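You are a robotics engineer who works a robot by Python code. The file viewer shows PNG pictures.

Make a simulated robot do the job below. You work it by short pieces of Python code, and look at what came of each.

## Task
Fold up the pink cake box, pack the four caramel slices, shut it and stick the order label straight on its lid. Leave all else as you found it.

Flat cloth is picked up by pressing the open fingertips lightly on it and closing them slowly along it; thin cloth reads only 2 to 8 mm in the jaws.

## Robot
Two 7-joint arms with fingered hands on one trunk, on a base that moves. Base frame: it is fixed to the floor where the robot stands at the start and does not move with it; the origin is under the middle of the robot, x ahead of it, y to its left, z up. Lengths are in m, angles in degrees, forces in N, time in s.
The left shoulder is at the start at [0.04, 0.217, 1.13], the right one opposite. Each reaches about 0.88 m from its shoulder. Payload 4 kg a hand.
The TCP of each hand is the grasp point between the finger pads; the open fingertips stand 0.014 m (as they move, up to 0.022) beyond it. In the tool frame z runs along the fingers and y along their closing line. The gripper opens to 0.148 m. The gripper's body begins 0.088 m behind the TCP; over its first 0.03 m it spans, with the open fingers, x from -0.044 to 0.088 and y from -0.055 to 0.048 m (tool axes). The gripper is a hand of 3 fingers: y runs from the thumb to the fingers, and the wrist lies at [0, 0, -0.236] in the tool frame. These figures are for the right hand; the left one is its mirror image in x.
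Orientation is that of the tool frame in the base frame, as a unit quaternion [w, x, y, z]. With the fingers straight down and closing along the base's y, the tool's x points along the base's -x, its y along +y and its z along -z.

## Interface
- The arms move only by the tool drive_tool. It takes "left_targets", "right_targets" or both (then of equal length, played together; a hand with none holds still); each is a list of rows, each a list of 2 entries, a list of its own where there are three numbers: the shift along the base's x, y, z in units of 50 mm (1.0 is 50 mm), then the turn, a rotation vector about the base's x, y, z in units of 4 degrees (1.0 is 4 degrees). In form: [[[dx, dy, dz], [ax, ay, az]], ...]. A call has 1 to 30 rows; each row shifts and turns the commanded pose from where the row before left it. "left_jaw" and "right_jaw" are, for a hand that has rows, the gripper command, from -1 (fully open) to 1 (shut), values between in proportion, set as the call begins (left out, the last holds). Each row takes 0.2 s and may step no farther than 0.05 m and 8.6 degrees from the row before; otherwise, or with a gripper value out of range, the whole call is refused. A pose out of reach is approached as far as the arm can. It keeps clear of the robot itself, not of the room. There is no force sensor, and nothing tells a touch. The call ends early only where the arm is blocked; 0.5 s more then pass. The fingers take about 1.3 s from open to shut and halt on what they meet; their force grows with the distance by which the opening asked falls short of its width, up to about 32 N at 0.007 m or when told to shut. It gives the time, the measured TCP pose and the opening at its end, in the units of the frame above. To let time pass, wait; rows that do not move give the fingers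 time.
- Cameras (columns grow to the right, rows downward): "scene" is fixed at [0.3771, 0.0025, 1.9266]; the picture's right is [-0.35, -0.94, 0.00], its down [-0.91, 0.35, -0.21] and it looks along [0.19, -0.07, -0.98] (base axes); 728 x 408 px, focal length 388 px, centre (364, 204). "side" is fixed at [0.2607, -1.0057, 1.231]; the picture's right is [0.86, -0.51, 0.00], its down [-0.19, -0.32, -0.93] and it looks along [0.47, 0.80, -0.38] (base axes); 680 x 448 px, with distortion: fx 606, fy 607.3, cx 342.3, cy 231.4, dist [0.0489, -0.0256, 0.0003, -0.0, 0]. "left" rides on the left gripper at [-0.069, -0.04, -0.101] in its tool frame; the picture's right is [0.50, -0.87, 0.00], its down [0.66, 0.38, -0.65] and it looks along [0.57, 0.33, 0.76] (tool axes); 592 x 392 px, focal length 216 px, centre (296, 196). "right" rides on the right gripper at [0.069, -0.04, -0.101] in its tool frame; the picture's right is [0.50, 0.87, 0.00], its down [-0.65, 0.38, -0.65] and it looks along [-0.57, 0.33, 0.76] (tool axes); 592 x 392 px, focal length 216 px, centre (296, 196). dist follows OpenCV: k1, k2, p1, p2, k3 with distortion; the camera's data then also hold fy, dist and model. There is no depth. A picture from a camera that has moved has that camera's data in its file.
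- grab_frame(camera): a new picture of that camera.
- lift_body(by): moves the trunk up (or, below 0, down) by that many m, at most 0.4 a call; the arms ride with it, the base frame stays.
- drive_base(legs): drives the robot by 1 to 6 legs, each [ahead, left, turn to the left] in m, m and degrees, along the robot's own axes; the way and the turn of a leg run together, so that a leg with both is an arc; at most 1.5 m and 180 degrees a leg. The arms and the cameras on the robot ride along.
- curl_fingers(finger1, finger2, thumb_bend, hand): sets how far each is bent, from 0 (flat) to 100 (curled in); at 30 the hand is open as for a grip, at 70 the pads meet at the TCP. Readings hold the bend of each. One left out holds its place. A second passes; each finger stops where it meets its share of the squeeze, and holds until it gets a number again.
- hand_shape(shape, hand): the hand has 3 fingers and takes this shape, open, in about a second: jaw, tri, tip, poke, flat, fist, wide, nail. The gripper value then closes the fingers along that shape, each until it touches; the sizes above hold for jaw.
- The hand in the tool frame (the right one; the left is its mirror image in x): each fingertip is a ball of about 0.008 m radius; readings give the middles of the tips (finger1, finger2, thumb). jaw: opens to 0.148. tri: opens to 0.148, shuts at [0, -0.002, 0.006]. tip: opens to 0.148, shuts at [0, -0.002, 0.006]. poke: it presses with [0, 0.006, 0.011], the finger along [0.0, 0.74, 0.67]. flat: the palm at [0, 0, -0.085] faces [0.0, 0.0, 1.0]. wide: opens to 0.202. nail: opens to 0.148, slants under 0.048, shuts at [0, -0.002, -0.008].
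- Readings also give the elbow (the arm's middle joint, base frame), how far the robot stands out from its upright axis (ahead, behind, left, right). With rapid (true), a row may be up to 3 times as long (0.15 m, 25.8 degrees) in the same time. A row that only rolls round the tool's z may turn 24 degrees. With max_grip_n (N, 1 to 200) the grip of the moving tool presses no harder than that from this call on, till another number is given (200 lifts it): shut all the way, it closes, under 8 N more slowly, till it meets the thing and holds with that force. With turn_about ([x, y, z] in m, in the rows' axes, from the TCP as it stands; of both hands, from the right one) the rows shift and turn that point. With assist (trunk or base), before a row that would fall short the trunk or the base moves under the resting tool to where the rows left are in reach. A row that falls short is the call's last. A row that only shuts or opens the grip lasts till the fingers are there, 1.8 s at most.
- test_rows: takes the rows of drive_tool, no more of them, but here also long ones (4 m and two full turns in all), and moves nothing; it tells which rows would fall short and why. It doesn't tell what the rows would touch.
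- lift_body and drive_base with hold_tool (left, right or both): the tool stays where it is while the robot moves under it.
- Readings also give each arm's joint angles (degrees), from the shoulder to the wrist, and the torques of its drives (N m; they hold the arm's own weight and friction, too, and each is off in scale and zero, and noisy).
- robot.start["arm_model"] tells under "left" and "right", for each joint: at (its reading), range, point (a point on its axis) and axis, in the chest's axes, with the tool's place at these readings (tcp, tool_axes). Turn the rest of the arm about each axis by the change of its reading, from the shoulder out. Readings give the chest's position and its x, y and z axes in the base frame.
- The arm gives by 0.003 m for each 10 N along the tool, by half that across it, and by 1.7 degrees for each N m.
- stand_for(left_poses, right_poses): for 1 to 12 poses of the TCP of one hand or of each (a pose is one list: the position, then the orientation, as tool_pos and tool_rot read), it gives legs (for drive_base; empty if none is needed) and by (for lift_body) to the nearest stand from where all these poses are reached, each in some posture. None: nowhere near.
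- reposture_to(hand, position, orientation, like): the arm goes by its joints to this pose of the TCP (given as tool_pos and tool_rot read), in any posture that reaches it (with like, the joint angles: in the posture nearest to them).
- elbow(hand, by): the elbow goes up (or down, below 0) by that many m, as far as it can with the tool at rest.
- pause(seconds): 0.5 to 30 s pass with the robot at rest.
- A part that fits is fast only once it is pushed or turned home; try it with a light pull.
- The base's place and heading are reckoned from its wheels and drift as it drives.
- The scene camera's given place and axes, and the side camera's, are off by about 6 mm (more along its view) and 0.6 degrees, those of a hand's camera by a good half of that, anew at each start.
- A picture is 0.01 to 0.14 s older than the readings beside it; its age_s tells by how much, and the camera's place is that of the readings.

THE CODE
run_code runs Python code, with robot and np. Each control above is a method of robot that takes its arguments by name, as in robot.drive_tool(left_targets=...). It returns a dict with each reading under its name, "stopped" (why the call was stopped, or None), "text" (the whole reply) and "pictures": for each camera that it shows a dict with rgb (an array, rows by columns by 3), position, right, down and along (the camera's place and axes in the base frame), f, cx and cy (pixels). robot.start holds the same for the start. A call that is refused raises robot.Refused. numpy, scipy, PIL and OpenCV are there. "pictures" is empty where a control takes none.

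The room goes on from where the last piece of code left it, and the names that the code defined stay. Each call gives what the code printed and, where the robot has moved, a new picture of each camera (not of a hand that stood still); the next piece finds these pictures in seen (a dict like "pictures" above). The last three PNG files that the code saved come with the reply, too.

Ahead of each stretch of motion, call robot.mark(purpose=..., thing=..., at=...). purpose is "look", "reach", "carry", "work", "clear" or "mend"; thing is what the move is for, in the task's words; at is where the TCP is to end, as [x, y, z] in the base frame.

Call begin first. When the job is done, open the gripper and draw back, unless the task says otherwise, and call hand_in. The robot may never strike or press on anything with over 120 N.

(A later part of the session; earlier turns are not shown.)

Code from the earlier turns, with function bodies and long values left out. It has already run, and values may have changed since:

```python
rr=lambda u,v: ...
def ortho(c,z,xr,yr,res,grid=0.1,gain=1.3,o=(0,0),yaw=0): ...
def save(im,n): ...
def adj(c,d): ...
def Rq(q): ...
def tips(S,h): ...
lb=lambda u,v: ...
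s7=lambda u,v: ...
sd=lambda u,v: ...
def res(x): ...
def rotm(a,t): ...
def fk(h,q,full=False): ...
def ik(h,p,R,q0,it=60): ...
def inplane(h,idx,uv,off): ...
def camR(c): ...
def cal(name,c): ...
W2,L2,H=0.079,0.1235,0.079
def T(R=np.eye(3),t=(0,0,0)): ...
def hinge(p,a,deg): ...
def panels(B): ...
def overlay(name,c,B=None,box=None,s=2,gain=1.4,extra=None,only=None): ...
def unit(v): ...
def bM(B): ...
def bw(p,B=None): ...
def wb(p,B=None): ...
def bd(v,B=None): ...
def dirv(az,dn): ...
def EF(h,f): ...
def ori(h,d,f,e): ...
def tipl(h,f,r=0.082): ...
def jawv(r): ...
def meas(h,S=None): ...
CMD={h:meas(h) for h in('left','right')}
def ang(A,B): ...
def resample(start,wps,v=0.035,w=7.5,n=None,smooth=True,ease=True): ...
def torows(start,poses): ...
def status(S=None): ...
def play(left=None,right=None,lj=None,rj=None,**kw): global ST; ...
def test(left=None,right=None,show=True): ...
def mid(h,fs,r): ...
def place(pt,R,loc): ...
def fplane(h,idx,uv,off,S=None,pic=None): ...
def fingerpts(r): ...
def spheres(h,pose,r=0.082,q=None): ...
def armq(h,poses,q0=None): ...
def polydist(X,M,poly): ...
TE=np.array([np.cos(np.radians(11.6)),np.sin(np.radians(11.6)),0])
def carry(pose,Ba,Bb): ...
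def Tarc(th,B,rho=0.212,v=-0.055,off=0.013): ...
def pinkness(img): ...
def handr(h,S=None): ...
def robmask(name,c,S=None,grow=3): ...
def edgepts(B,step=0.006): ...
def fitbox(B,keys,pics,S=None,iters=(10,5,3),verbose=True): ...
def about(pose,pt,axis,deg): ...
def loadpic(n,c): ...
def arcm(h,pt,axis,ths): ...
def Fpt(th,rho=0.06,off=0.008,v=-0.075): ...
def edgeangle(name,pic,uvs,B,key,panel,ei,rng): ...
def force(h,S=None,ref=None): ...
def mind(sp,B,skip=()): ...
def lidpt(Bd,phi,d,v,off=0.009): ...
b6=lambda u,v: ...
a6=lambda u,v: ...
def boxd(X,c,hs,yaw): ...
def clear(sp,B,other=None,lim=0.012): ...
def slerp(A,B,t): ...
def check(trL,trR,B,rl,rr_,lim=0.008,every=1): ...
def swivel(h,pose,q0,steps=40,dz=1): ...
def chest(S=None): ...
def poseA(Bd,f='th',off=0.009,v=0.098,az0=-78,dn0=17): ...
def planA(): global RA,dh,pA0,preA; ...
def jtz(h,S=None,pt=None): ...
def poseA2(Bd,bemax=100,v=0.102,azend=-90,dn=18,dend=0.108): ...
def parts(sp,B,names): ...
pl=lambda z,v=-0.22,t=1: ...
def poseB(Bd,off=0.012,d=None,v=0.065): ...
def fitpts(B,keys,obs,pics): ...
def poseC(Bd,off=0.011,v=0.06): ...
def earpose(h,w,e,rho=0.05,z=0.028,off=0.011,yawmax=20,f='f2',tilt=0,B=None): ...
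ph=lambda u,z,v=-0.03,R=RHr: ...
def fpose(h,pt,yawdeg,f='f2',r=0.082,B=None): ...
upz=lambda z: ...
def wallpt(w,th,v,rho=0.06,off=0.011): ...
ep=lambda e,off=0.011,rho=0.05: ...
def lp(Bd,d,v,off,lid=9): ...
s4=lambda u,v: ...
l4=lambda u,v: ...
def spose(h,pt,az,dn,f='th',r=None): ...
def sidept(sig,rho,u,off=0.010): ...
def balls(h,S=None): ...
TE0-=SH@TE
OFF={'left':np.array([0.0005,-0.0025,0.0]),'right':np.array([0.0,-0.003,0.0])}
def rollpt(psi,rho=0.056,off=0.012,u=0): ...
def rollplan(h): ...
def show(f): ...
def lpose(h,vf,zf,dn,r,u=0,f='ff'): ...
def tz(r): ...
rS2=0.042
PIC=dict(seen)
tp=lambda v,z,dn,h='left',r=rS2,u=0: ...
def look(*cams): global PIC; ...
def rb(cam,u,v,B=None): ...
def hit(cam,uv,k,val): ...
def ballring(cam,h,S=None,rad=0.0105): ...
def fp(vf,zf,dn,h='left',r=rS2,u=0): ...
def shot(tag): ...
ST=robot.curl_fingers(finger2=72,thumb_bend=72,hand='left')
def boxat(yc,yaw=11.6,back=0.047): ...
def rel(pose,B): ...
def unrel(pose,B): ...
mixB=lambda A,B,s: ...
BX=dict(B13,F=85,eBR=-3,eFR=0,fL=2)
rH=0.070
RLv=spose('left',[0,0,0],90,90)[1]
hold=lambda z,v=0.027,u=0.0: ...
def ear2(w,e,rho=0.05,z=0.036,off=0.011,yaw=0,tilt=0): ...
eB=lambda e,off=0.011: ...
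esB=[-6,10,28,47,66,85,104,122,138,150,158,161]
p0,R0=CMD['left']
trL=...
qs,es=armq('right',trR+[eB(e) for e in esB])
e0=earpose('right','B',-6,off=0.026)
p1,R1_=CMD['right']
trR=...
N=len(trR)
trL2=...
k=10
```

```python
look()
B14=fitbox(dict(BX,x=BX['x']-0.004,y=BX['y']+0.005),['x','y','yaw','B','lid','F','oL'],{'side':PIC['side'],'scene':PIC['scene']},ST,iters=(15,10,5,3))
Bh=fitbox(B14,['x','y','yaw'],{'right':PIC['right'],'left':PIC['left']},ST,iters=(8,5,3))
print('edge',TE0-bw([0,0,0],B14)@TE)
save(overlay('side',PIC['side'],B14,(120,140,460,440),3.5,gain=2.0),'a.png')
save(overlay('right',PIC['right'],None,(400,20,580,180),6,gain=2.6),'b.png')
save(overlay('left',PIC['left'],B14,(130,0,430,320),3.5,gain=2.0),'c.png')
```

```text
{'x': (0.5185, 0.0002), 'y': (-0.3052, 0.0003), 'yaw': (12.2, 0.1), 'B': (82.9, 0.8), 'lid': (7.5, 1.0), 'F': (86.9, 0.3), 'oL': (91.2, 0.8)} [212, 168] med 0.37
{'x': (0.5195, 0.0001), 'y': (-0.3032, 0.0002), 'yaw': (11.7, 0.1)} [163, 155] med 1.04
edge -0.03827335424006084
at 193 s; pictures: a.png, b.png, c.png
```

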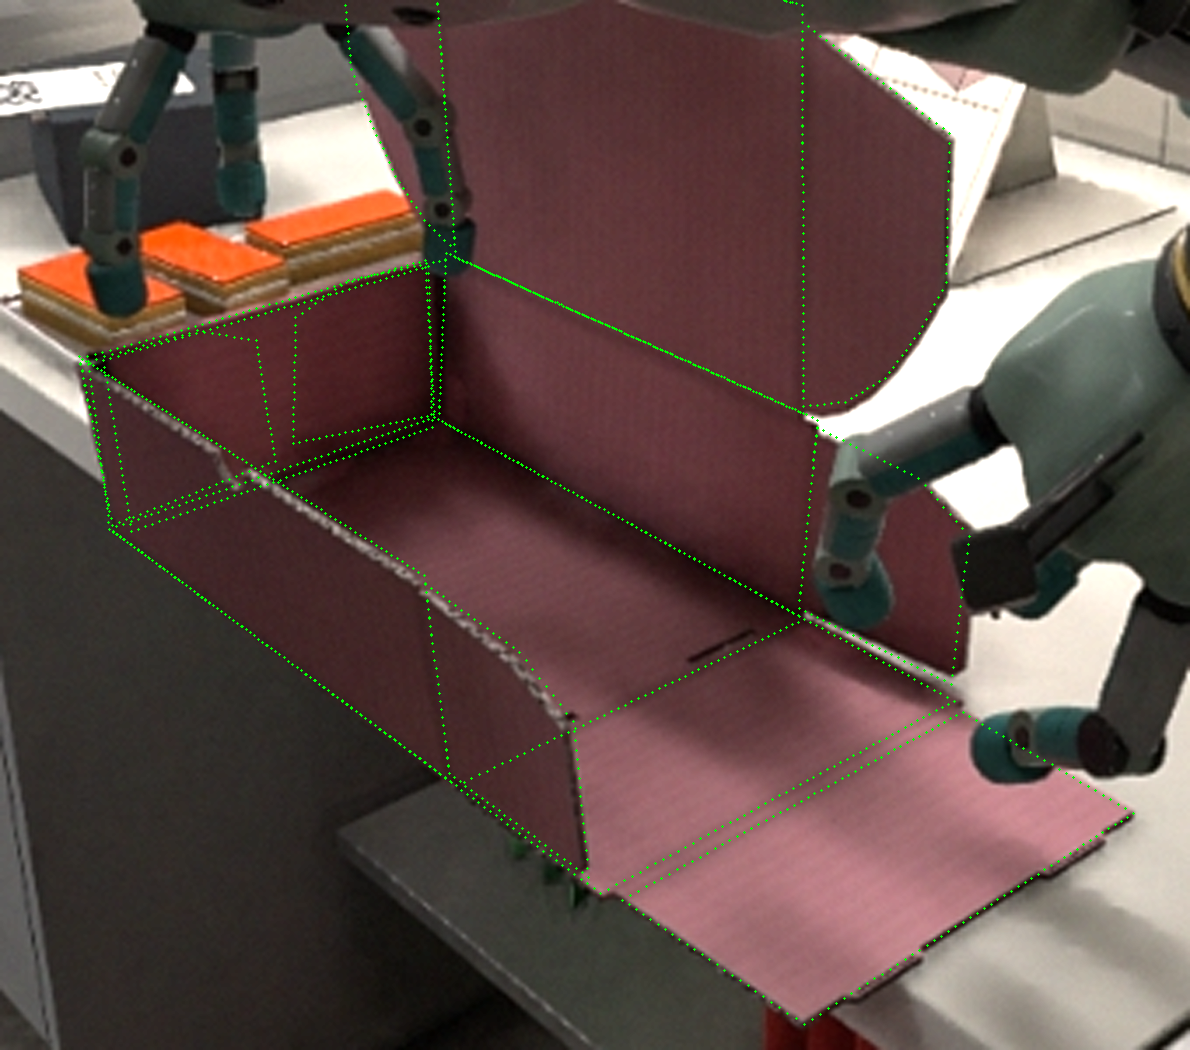

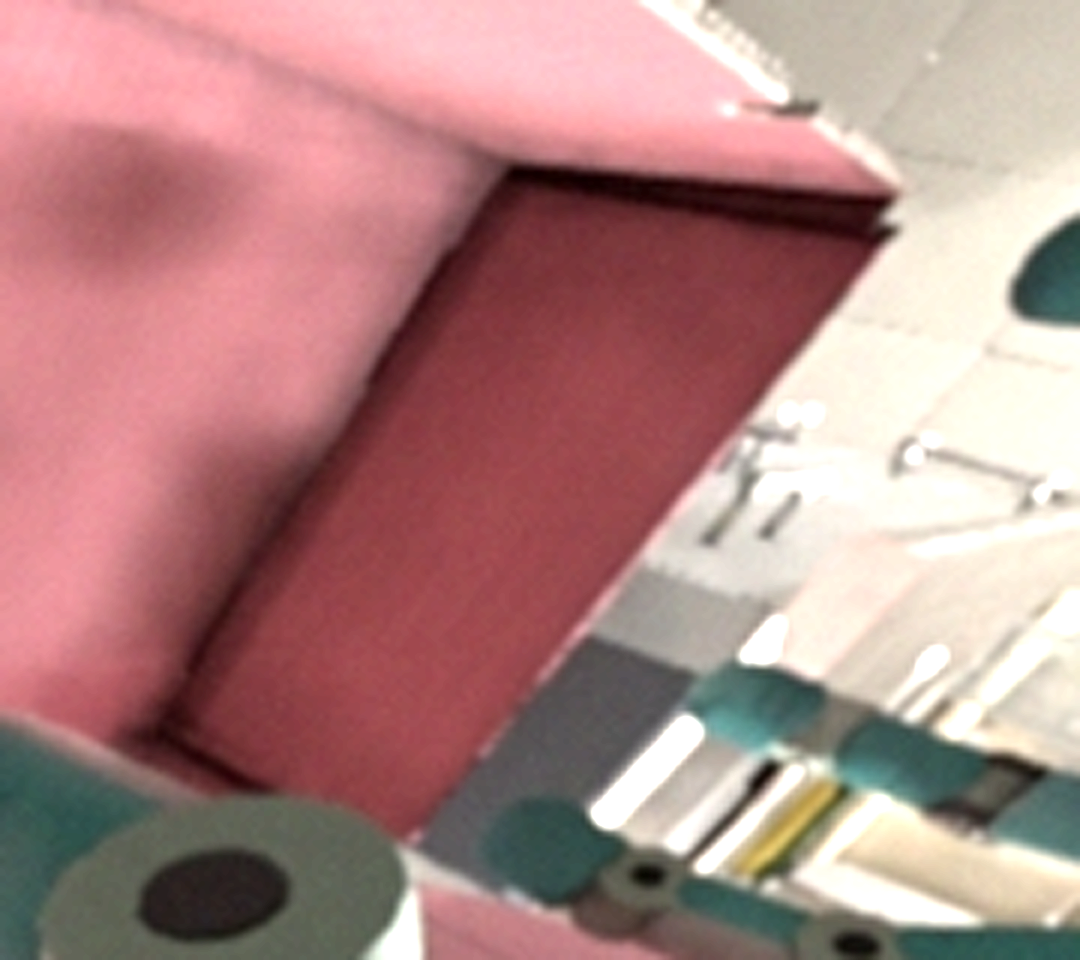

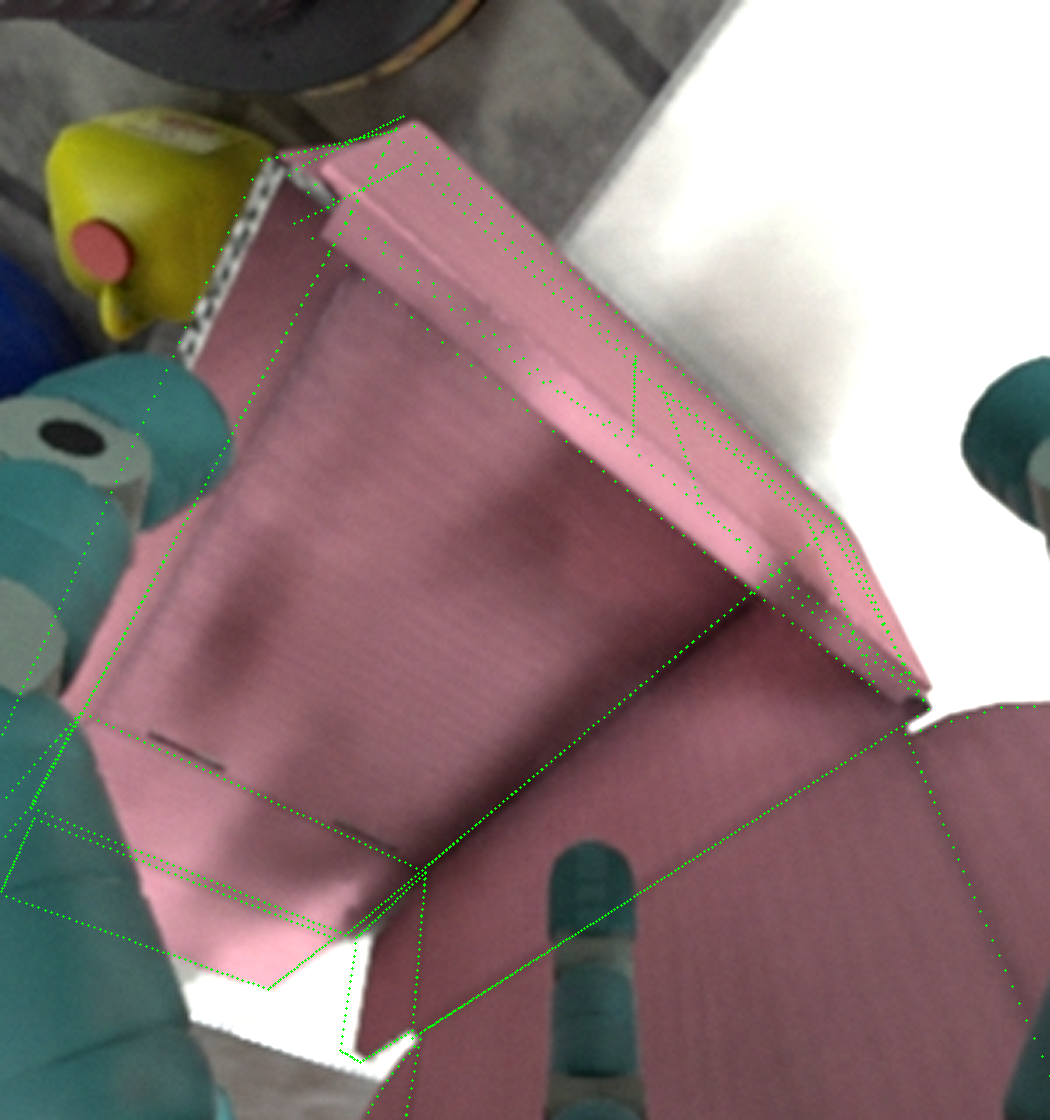

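```python
BX=dict(B14,x=0.519,y=-0.3045,yaw=12.0,F=86,oL=90,eBR=-6)
RLv=spose('left',[0,0,0],90,90)[1]
e0=earpose('right','B',-7,off=0.024);p1,R1_=CMD['right']
trR=resample(CMD['right'],[(e0[0]+bd([-0.002,-0.055,0.022]),slerp(R1_,e0[1],0.78)),(e0[0]+bd([0.006,-0.025,0.004]),e0[1]),e0],v=0.04,w=8.2)
trL=resample(CMD['left'],[hold(0.110,0.030,-0.001),hold(0.06,0.024),hold(0.022,0.024)],n=len(trR)-3)+[hold(0.012,0.024),hold(0.004,0.024),hold(-0.003,0.024)]
check(trL,trR,BX,rH,lambda i:min(0.082,0.033+0.013*i),lim=0.005)
robot.mark(purpose='reach',thing='base of the pink cake box (left hand), back right ear (right hand)',at=trR[-1][0].tolist())
play(left=trL,right=trR,rj=-1);status()
look()
B15=fitbox(BX,['x','y','yaw'],{'side':PIC['side'],'scene':PIC['scene']},ST)
```

```text
10 L {'base': 'f12 0', 'table': 'f22 3'} R {}
11 L {'base': 'f12 -8', 'table': 'f22 -5'} R {}
12 L {'base': 'f12 -8', 'table': 'f22 -10'} R {}
N 13 ik 0.0002 0.0003 [ 100.    1. -133.   95.  113.  -55.   29.] [  94.   20. -130.   53.  -82.   74.   18.]
t 195.9 stopped: None
left pos [ 0.5134 -0.2798  0.8366] err mm [-0.6  1.2 13.6] deg 0.4 open 0.1226 bend [36.0, 37.0, 36.0] 
   q [99.2, 4.1, -127.2, 97.4, 112.1, -61.7, 32.5] tq [7.2, 0.34, -1.55, -0.22, -0.44, 0.02, -0.08] 
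   tips(box) [[-0.0616, -0.0088, 0.0118], [0.0596, -0.0082, 0.0117], [-0.0009, 0.0963, 0.0105]]
right pos [ 0.6789 -0.5194  0.8542] err mm [-1.8  5.   0.2] deg 0.1 open 0.1469 bend [30.0, 30.0, 30.0] 
   q [93.4, 21.1, -125.5, 55.9, -87.7, 75.6, 20.1] tq [20.61, 0.57, 4.61, -1.96, -0.03, 0.16, -0.07] 
   tips(box) [[0.0407, -0.2845, 0.0285], [0.1124, -0.1607, 0.0271], [0.1824, -0.2845, 0.0276]]
{'x': (0.5188, 0.0002), 'y': (-0.3046, 0.0003), 'yaw': (12.1, 0.1)} [229, 183] med 0.36
at 196 s; pictures: scene, right, left, side
```

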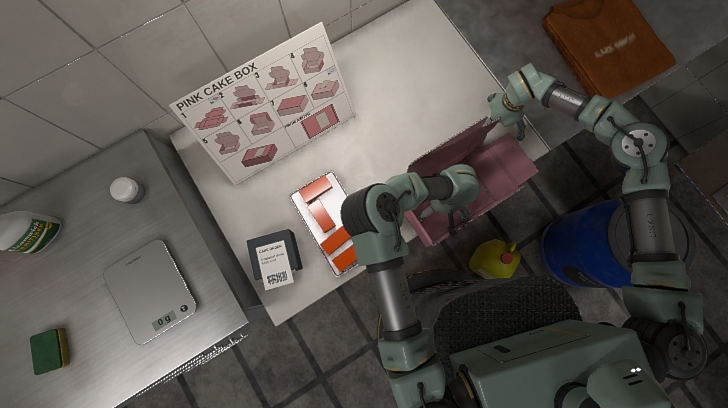

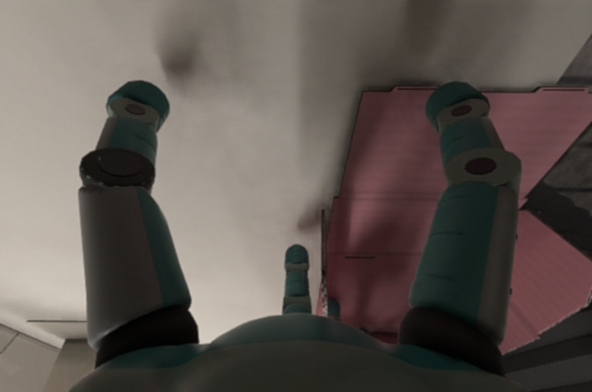

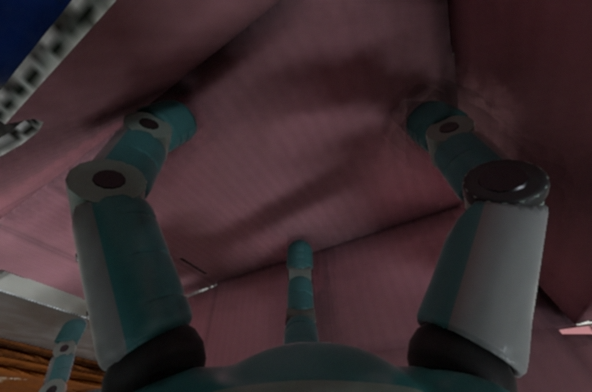

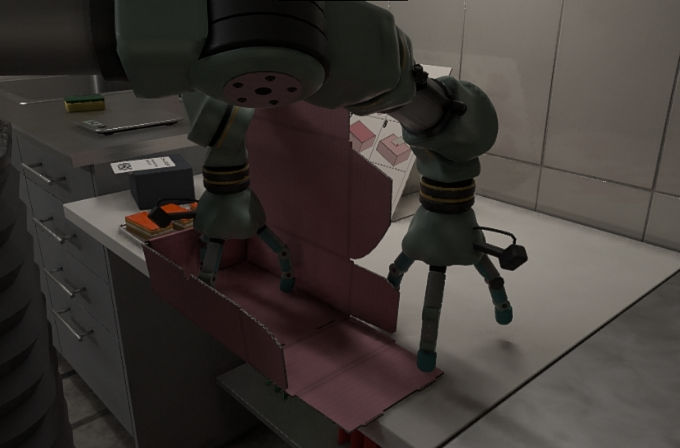

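```python
OR=lambda:bd([0.001,-0.003,0.0005])
epR=lambda w,e,off=0.011,rho=0.05:(lambda a:(a[0]+OR(),a[1]))(earpose('right',w,e,rho=rho,z=0.03,off=off))
es=[-4,10,27,45,64,83,102,120,136,148,156]
t4=[epR('B',e) for e in es];t5=[epR('B',146),epR('B',130),epR('B',112),epR('B',96),epR('B',84,0.016),epR('B',74,0.022)]
check(None,t4,lambda i:dict(BX,eBR=es[i]),rH,0.082,lim=0.003)
robot.mark(purpose='work',thing='back right ear of the pink cake box',at=t4[-1][0].tolist())
play(right=t4+[t4[-1]]*3+t5);status()
look()
B15=fitbox(dict(BX,eBR=88),['x','y','yaw'],{'side':PIC['side'],'scene':PIC['scene']},ST)
save(overlay('right',PIC['right'],B15,(150,100,500,392),3,gain=2.0),'a.png')
save(overlay('left',PIC['left'],B15,(0,180,300,392),3.5,gain=2.6),'b.png')
```

```text
0 L {} R {'eBR': 'f21 -7'}
1 L {} R {'eBR': 'f21 -4'}
2 L {} R {'eBR': 'f21 -1'}
3 L {} R {'eBR': 'f22 0'}
4 L {} R {'eBR': 'f22 0'}
5 L {} R {'eBR': 'f22 -0'}
6 L {} R {'eBR': 'f22 -1'}
7 L {} R {'eBR': 'f22 -1'}
8 L {} R {'eBR': 'f22 -2'}
9 L {} R {'eBR': 'f22 -3'}
10 L {} R {'eBR': 'f22 -3'}
N 11 ik 0.0002 0.0002 [  99.    4. -127.   96.  113.  -62.   31.] [  99.   27. -127.   91.  -99.   68.   73.]
t 200.6 stopped: None
left pos [ 0.5131 -0.2795  0.8369] err mm [-0.9  1.5 13.9] deg 0.4 open 0.1242 bend [36.0, 36.0, 36.0] 
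   q [98.5, 4.4, -126.6, 97.5, 111.4, -62.4, 32.8] tq [6.52, -0.95, -0.98, -1.11, -0.54, 0.45, -0.02] 
   tips(box) [[-0.0615, -0.0088, 0.012], [0.0602, -0.0093, 0.0115], [-0.0004, 0.0947, 0.0106]]
right pos [ 0.6033 -0.5259  0.8577] err mm [-2.1  5.4  1.2] deg 0.2 open 0.147 bend [30.0, 30.0, 30.0] 
   q [97.4, 33.2, -124.3, 83.2, -99.0, 71.5, 41.6] tq [19.12, -0.36, 5.51, -0.33, -0.21, -0.01, -0.01] 
   tips(box) [[-0.0367, -0.2712, 0.0318], [0.0416, -0.1515, 0.0307], [0.1048, -0.2789, 0.0312]]
{'x': (0.519, 0.0002), 'y': (-0.3045, 0.0003), 'yaw': (12.2, 0.1)} [185, 200] med 0.43
at 201 s; pictures: scene, right, side, a.png, b.png
```

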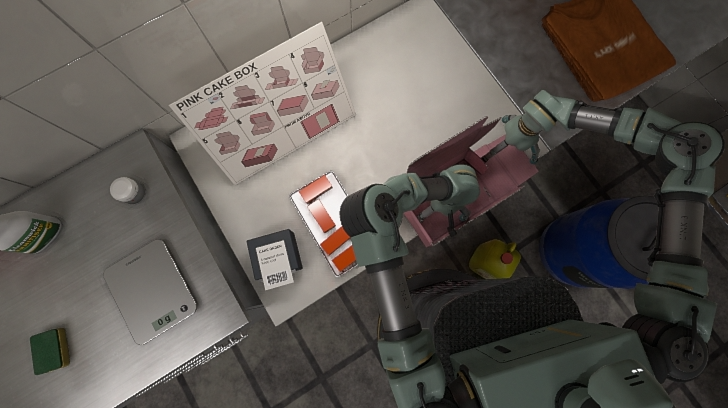

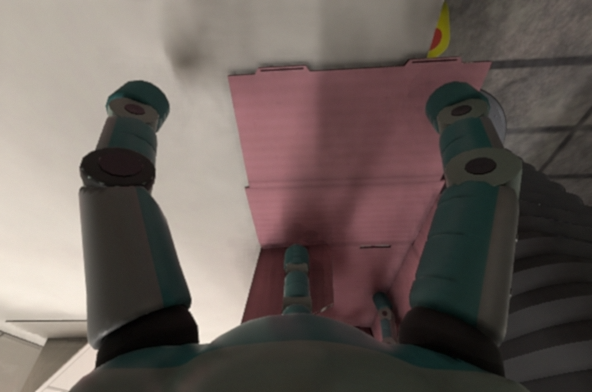

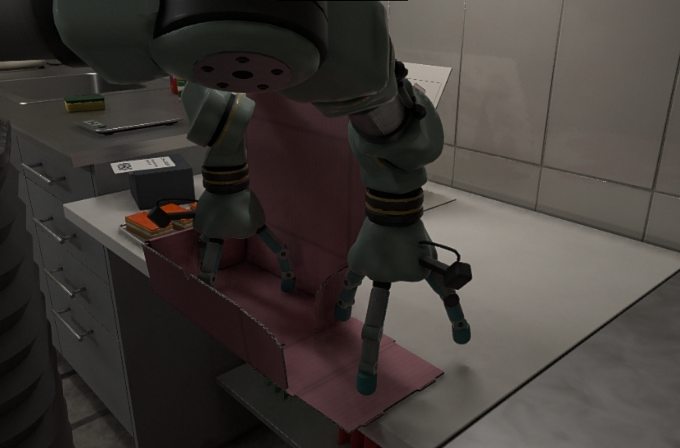

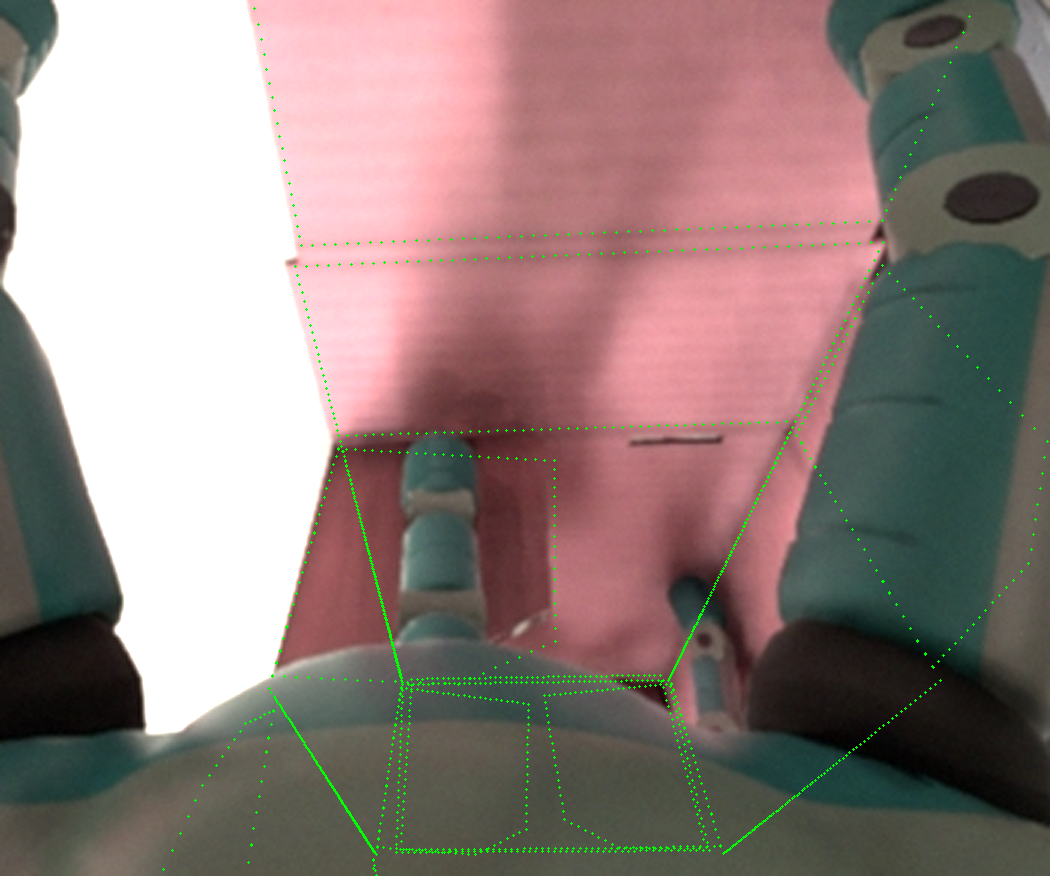

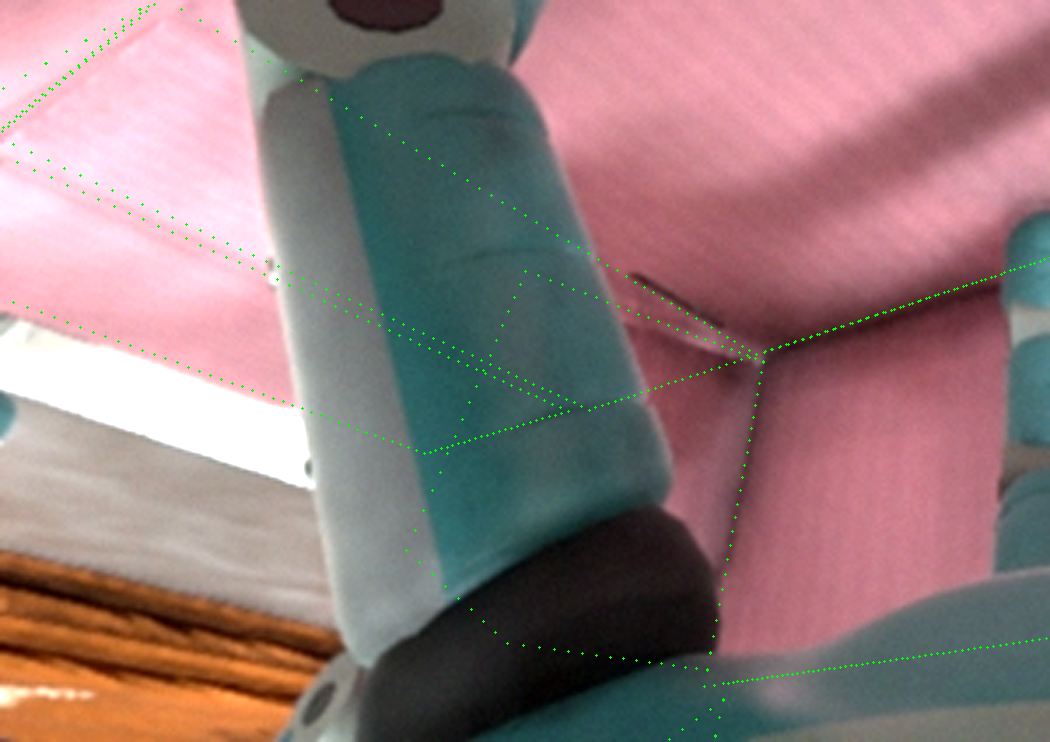

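```python
BX=dict(B15,eBR=80)
fR=lambda pt,y=0:(lambda a:(a[0]+OR(),a[1]))(fpose('right',pt,y))
t3=resample(CMD['right'],[fR([-0.02,-0.195,0.032]),fR([-0.065,-0.224,0.032]),fR([-0.102,-0.218,0.031]),fR([-0.112,-0.19,0.03]),epR('F',-2,0.02)],v=0.03)
es=[8,26,45,64,83,102,120,136,149,156,160]
t4=[epR('F',e) for e in es];t5=[epR('F',149),epR('F',132),epR('F',113),epR('F',96),epR('F',84,0.016),epR('F',74,0.022)]
check(None,t3,BX,rH,0.082,lim=0.006);check(None,t4,lambda i:dict(BX,eFR=es[i]),rH,0.082,lim=-0.002)
robot.mark(purpose='work',thing='front right ear of the pink cake box',at=t4[-1][0].tolist())
play(right=t3+t4+[t4[-1]]*3+t5);status()
look()
B15=fitbox(dict(BX,eFR=84),['x','y','yaw','F'],{'side':PIC['side'],'scene':PIC['scene']},ST)
save(overlay('right',PIC['right'],B15,(150,100,500,392),3,gain=2.0),'a.png')
```

```text
8 L {} R {'eFR': 'f21 5'}
N 9 ik 0.0002 0.0 [  98.    4. -126.   96.  112.  -63.   32.] [ 103.   51. -131.  112. -112.   69.   52.]
0 L {} R {'eFR': 'f21 -4'}
1 L {} R {'eFR': 'f22 -2'}
N 11 ik 0.0002 0.0003 [  98.    4. -126.   96.  112.  -63.   32.] [ 100.   32. -127.  103. -106.   68.   41.]
t 207.0 stopped: None
left pos [ 0.5134 -0.2797  0.8371] err mm [-0.6  1.3 14.1] deg 0.4 open 0.1252 bend [36.0, 36.0, 36.0] 
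   q [98.7, 4.7, -126.3, 97.4, 112.2, -62.6, 32.2] tq [7.23, -1.44, -2.17, 0.37, -0.3, 0.09, -0.01] 
   tips(box) [[-0.0616, -0.0098, 0.0117], [0.0603, -0.0097, 0.0112], [0.0, 0.0944, 0.0107]]
right pos [ 0.5321 -0.5422  0.8564] err mm [-4.6  3.8 -0.1] deg 0.2 open 0.1472 bend [30.0, 30.0, 30.0] 
   q [98.0, 43.6, -122.2, 101.1, -110.0, 74.1, 44.6] tq [16.06, 0.62, 6.07, 0.66, -0.17, -0.03, -0.01] 
   tips(box) [[-0.1059, -0.2801, 0.0309], [-0.0414, -0.1525, 0.0294], [0.0356, -0.272, 0.0296]]
{'x': (0.5189, 0.0002), 'y': (-0.3049, 0.0003), 'yaw': (12.3, 0.1), 'F': (86.8, 0.4)} [186, 200] med 0.45
at 207 s; pictures: scene, right, side, a.png
```

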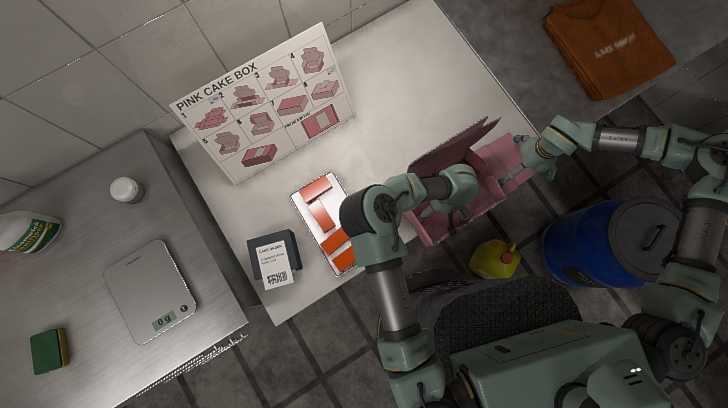

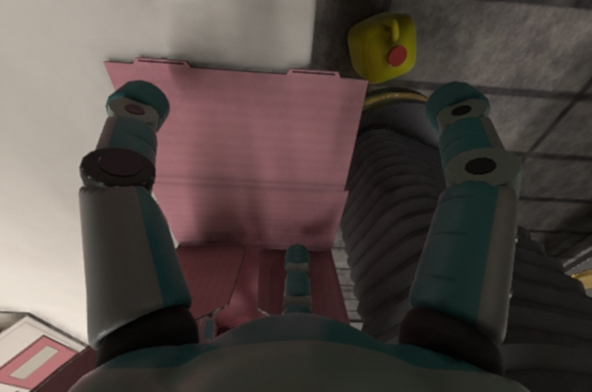

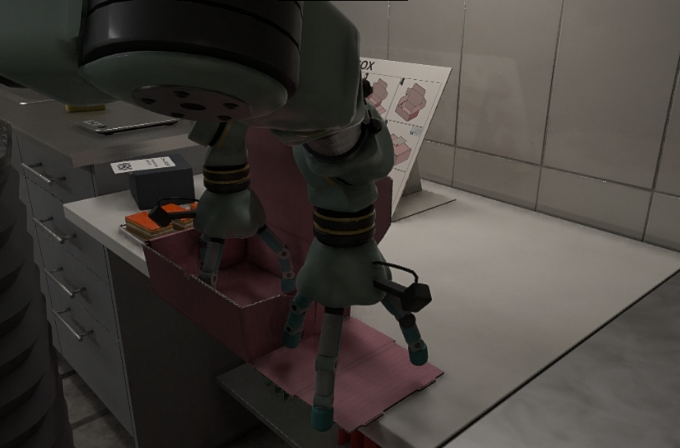

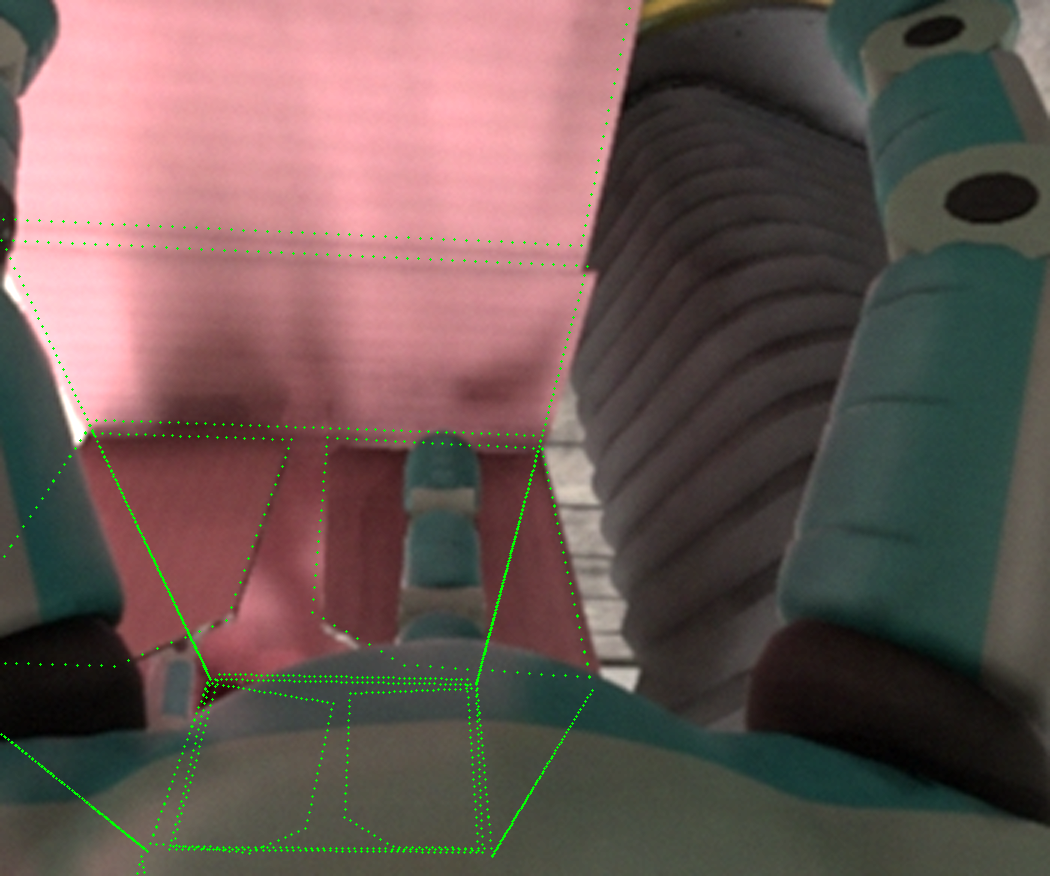

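```python
BX=dict(B15,eFR=85,eBR=80);OFF['right']=np.array([0.001,-0.003,0.0])
sp=lambda pt,az,dn:spose('right',pt,az,dn,r=rS2)
sc0=sp([-0.061,0.260,-0.021],76,15);pre=sp([-0.100,0.268,-0.019],76,15)
p0,R0=CMD['right'];Rs_=sc0[1]
w1=(bw([-0.075,-0.262,0.075]),slerp(R0,Rs_,0.3));w2=(bw([-0.115,-0.265,0.05]),slerp(R0,Rs_,0.78))
trA=resample(CMD['right'],[w1,w2,pre],w=8)+resample(pre,[sc0],n=3)
check(None,trA,BX,rH,lambda i:max(rS2,0.082-0.012*i),lim=0.008)
sig=[0,7,16,27,38,49,60,70,79,85,88];us=[-0.061,-0.058,-0.05,-0.04,-0.03,-0.02,-0.011,-0.005,0,0,0]
R1=[sp(sidept(s_,0.136,u,0.0115),76+14*min(1,s_/70),15+s_/22) for s_,u in zip(sig,us)]
psis=(0,14,28,42,56,68,76);R2=[sp(rollpt(a),90,19+a/15) for a in psis]
check(None,R1,lambda i:dict(BX,oR=sig[i],eFR=89,eBR=89),rH,rS2,lim=0.003)
check(None,R2,lambda i:dict(BX,oR=90,iR=psis[i],eFR=89,eBR=89),rH,rS2,lim=0.003)
r=test(right=trA+R1+R2)
```

```text
16 L {} R {'table': 'th2 8'}
N 17 ik 0.0002 0.0001 [  98.    5. -126.   96.  113.  -63.   31.] [  63.   48. -106.   45.  -36.  105.   18.]
0 L {} R {'iR': 'th2 0'}
1 L {} R {'iR': 'th2 1'}
2 L {} R {'iR': 'th2 1'}
3 L {} R {'iR': 'th2 1'}
4 L {} R {'iR': 'th2 1'}
5 L {} R {'iR': 'th2 1'}
6 L {} R {'iR': 'th2 1'}
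7 L {} R {'iR': 'th2 1'}
8 L {} R {'iR': 'th2 1'}
9 L {} R {'iR': 'th2 1'}
10 L {} R {'iR': 'th2 1'}
N 11 ik 0.0002 0.0003 [  98.    5. -126.   96.  113.  -63.   31.] [  83.   46. -103.   71.  -42.   91.   48.]
0 L {} R {'iR': 'th2 -0'}
1 L {} R {'iR': 'th2 -1'}
2 L {} R {'iR': 'th2 -2'}
3 L {} R {'iR': 'th2 -3'}
4 L {} R {'iR': 'th2 -4'}
5 L {} R {'iR': 'th2 -5'}
6 L {} R {'iR': 'th2 -5'}
N 7 ik 0.0002 0.0003 [  98.    5. -126.   96.  113.  -63.   31.] [  81.   43. -102.   83.  -42.   72.   62.]
every row is in reach
right fingertips at the last pose, as now bent (base frame): [[0.456, -0.355, 1.0], [0.595, -0.324, 1.0], [0.537, -0.389, 0.888]]
at 207 s; pictures: scene, side
```

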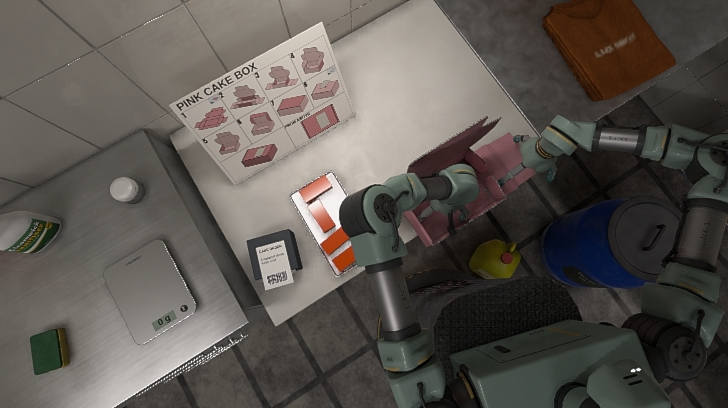

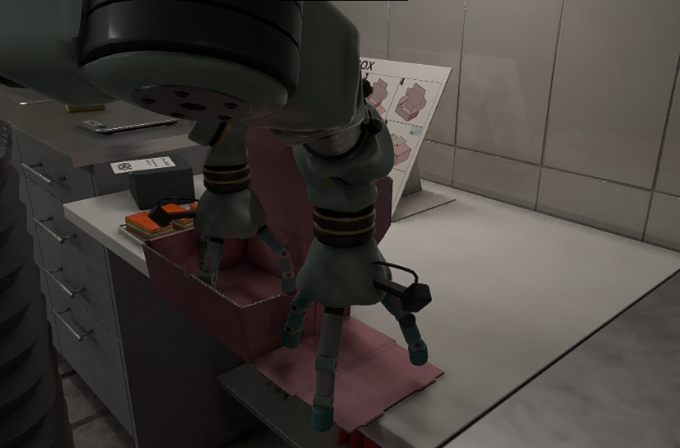

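```python
robot.mark(purpose='reach',thing='right side panel of the pink cake box',at=sc0[0].tolist())
play(right=trA,rj=jawv(rS2));status();print(np.round(wb(balls('right')),4))
```

```text
t 211.0 stopped: None
left pos [ 0.5133 -0.2797  0.837 ] err mm [-0.7  1.3 14. ] deg 0.5 open 0.1246 bend [36.0, 36.0, 37.0] 
   q [98.8, 4.8, -126.4, 97.7, 111.6, -62.4, 32.5] tq [6.41, -0.43, -1.5, -0.56, -0.09, 0.09, 0.02] 
   tips(box) [[-0.0614, -0.0093, 0.0111], [0.0605, -0.0094, 0.0117], [0.0004, 0.0948, 0.0105]]
right pos [ 0.5117 -0.5641  0.8417] err mm [-4.5  5.5  0.6] deg 0.1 open 0.0671 bend [52.0, 52.0, 52.0] 
   q [62.1, 51.1, -103.3, 51.5, -36.8, 100.6, 20.9] tq [14.68, 6.73, 4.39, 0.62, 0.67, 0.66, -0.05] 
   tips(box) [[-0.0947, -0.2316, 0.0401], [-0.0246, -0.2495, 0.0401], [-0.0635, -0.2571, -0.0203]]
[[-0.0969 -0.2297  0.0413]
 [-0.0217 -0.2488  0.0413]
 [-0.0634 -0.2569 -0.0235]]
at 211 s; pictures: scene, right, side
```

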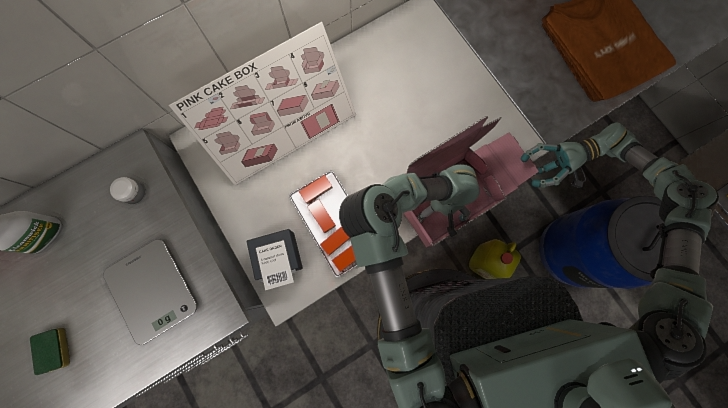

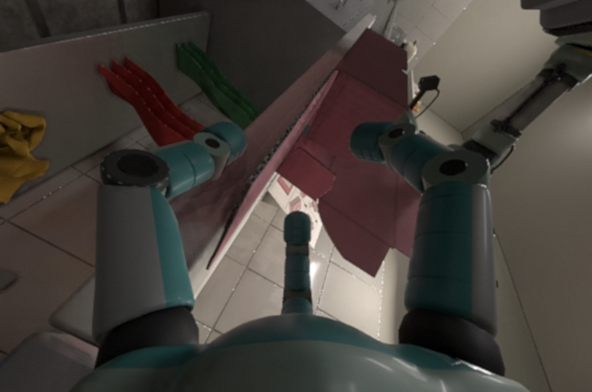

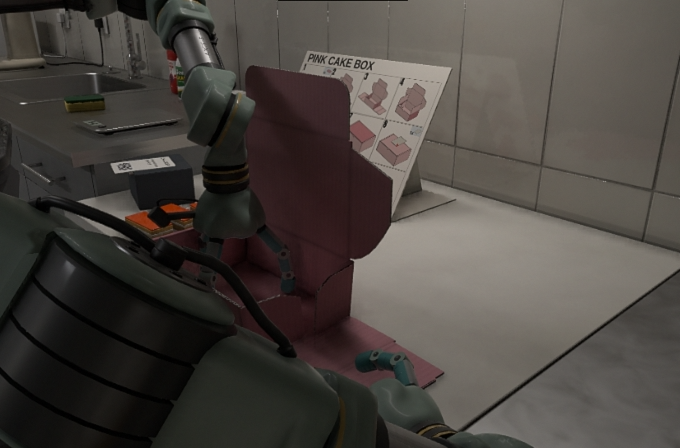

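```python
OFF['right']=np.array([0.003,-0.0045,0.0])
R1=[sp(sidept(s_,0.136,u,0.0115),76+14*min(1,s_/70),15+s_/22) for s_,u in zip(sig,us)]
psis=(0,14,28,42,55,65,70);R2=[sp(rollpt(a),90,19+a/15) for a in psis]
tpR=lambda v,z,dn,u=0:lpose('right',v,z,dn,rS2,u=u,f='th');fpR=lambda v,z,dn,u=0:lpose('right',v,z,dn,rS2,u=u,f='ff')
ret=resample(R2[-1],[tpR(0.092,0.122,24),tpR(0.135,0.135,25),tpR(0.185,0.126,26),tpR(0.213,0.104,28)],v=0.028)
robot.mark(purpose='work',thing='right side wall of the pink cake box',at=R2[-1][0].tolist())
play(right=R1+R2+[R2[-1]]+ret);status();print(np.round(wb(balls('right')),4))
look()
B15=fitbox(dict(BX,oR=47,iR=45),['x','y','yaw'],{'side':PIC['side'],'scene':PIC['scene']},ST)
save(overlay('right',PIC['right'],dict(BX,oR=47,iR=45),(100,0,500,330),3,gain=2.0,only=['oR','iR','F','B','eFR','eBR']),'a.png')
```

```text
t 216.7 stopped: None
left pos [ 0.5135 -0.2797  0.837 ] err mm [-0.5  1.3 14. ] deg 0.3 open 0.1238 bend [36.0, 37.0, 37.0] 
   q [98.8, 4.8, -126.4, 97.7, 111.8, -62.5, 32.4] tq [5.89, -0.82, -1.47, 0.34, -0.16, 0.15, 0.0] 
   tips(box) [[-0.0614, -0.009, 0.0113], [0.0598, -0.0094, 0.0111], [0.0008, 0.0948, 0.0107]]
right pos [ 0.5601 -0.4995  0.9676] err mm [-4.7  2.7  0.6] deg 0.3 open 0.0672 bend [52.0, 52.0, 52.0] 
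   q [87.2, 46.7, -109.5, 64.6, -48.4, 96.9, 42.3] tq [17.05, 0.94, 5.99, -0.06, 0.64, 0.66, -0.07] 
   tips(box) [[-0.0377, -0.1834, 0.1628], [0.0347, -0.1839, 0.1631], [-0.001, -0.2138, 0.1079]]
[[-0.0403 -0.1818  0.1636]
 [ 0.0373 -0.1823  0.164 ]
 [-0.001  -0.2143  0.1048]]
{'x': (0.5178, 0.0002), 'y': (-0.2988, 0.0006), 'yaw': (11.9, 0.1)} [138, 200] med 0.49
at 217 s; pictures: scene, right, side, a.png
```

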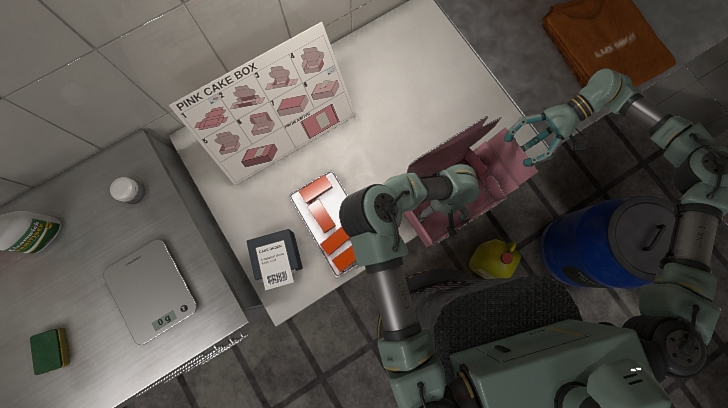

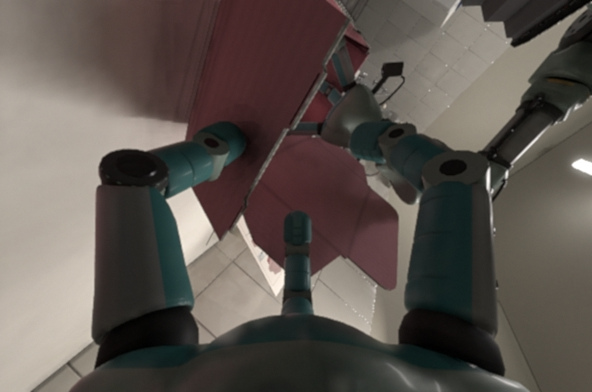

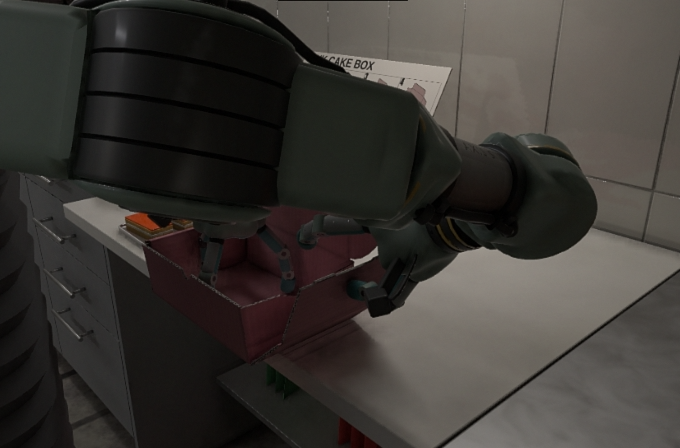

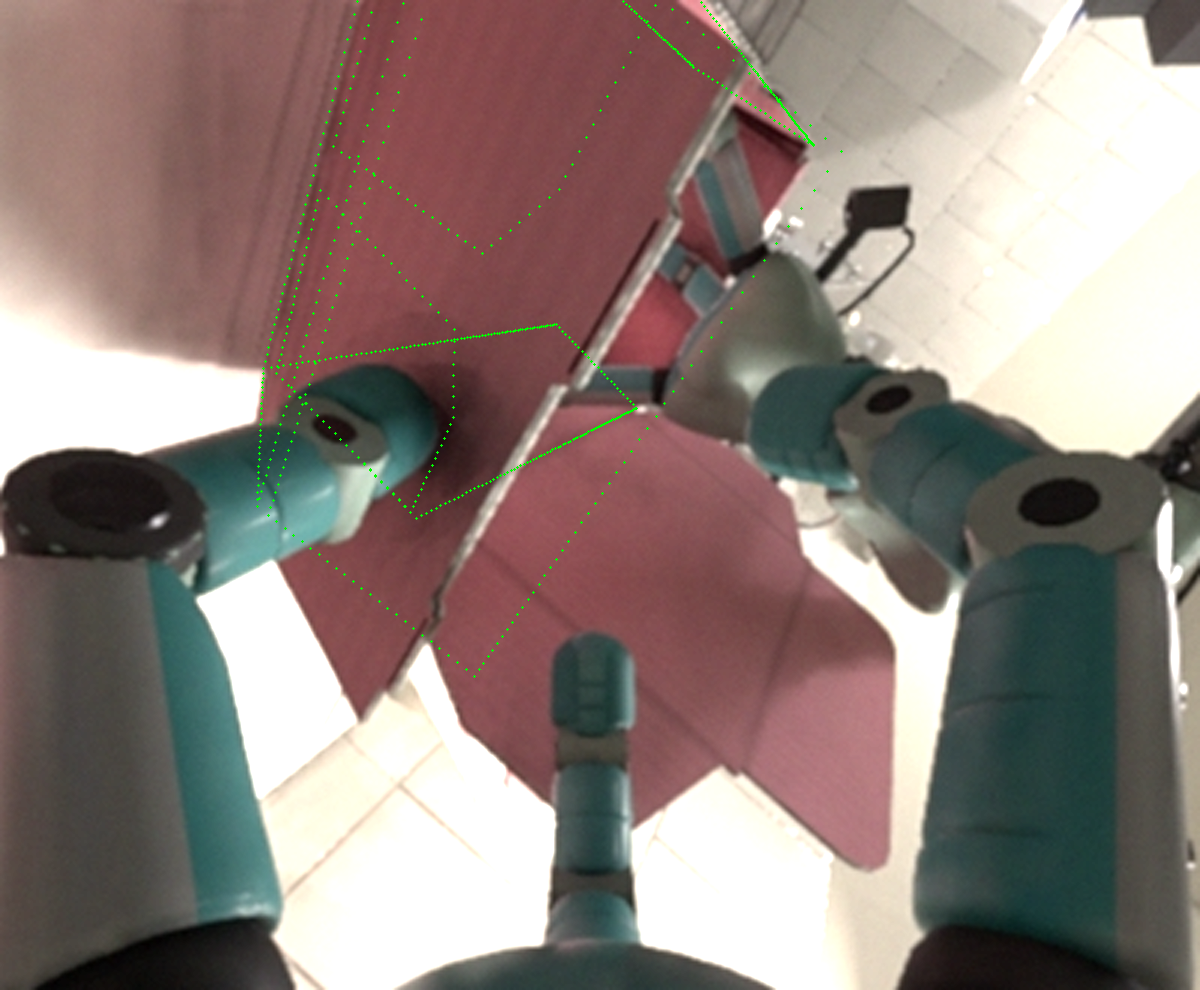

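```python
q=lambda x,y:(100+x/3,y/3)
B16=fitpts(dict(BX,oR=45,iR=25),['oR','iR'],[('right','iR',2,q(362,718)),('right','iR',(2,3),q(548,392)),('right','iR',(2,3),q(730,85)),('right','iR',(1,2),q(280,565))],PIC)
print(np.round(wb(panels(B16)['iR'][0]),4))
B17=fitbox(B16,['x','y','yaw','oR','iR'],{'side':PIC['side'],'scene':PIC['scene']},ST)
print(np.round(wb(panels(B17)['iR'][0]),4))
save(overlay('side',PIC['side'],B16,(220,190,420,380),5,gain=2.2,only=['oR','iR','F']),'b.png')
save(overlay('scene',PIC['scene'],B16,(450,110,560,220),9,gain=1.5,only=['oR','iR','F','eFR','eBR']),'c.png')
```

```text
{'oR': 42.4, 'iR': 27.2} res [ 0.6  2.   1.5 -0.5  2.6]
[[-0.076  -0.1843  0.0577]
 [ 0.076  -0.1843  0.0577]
 [ 0.073  -0.2113  0.1303]
 [-0.073  -0.2113  0.1303]]
{'x': (0.5178, 0.0002), 'y': (-0.2982, 0.0006), 'yaw': (12.0, 0.1), 'oR': (42.0, 2.6), 'iR': (20.3, 5.2)} [145, 198] med 0.40
[[-0.0764 -0.1779  0.057 ]
 [ 0.0756 -0.1786  0.057 ]
 [ 0.0724 -0.2146  0.1256]
 [-0.0736 -0.214   0.1256]]
at 217 s; pictures: b.png, c.png
```

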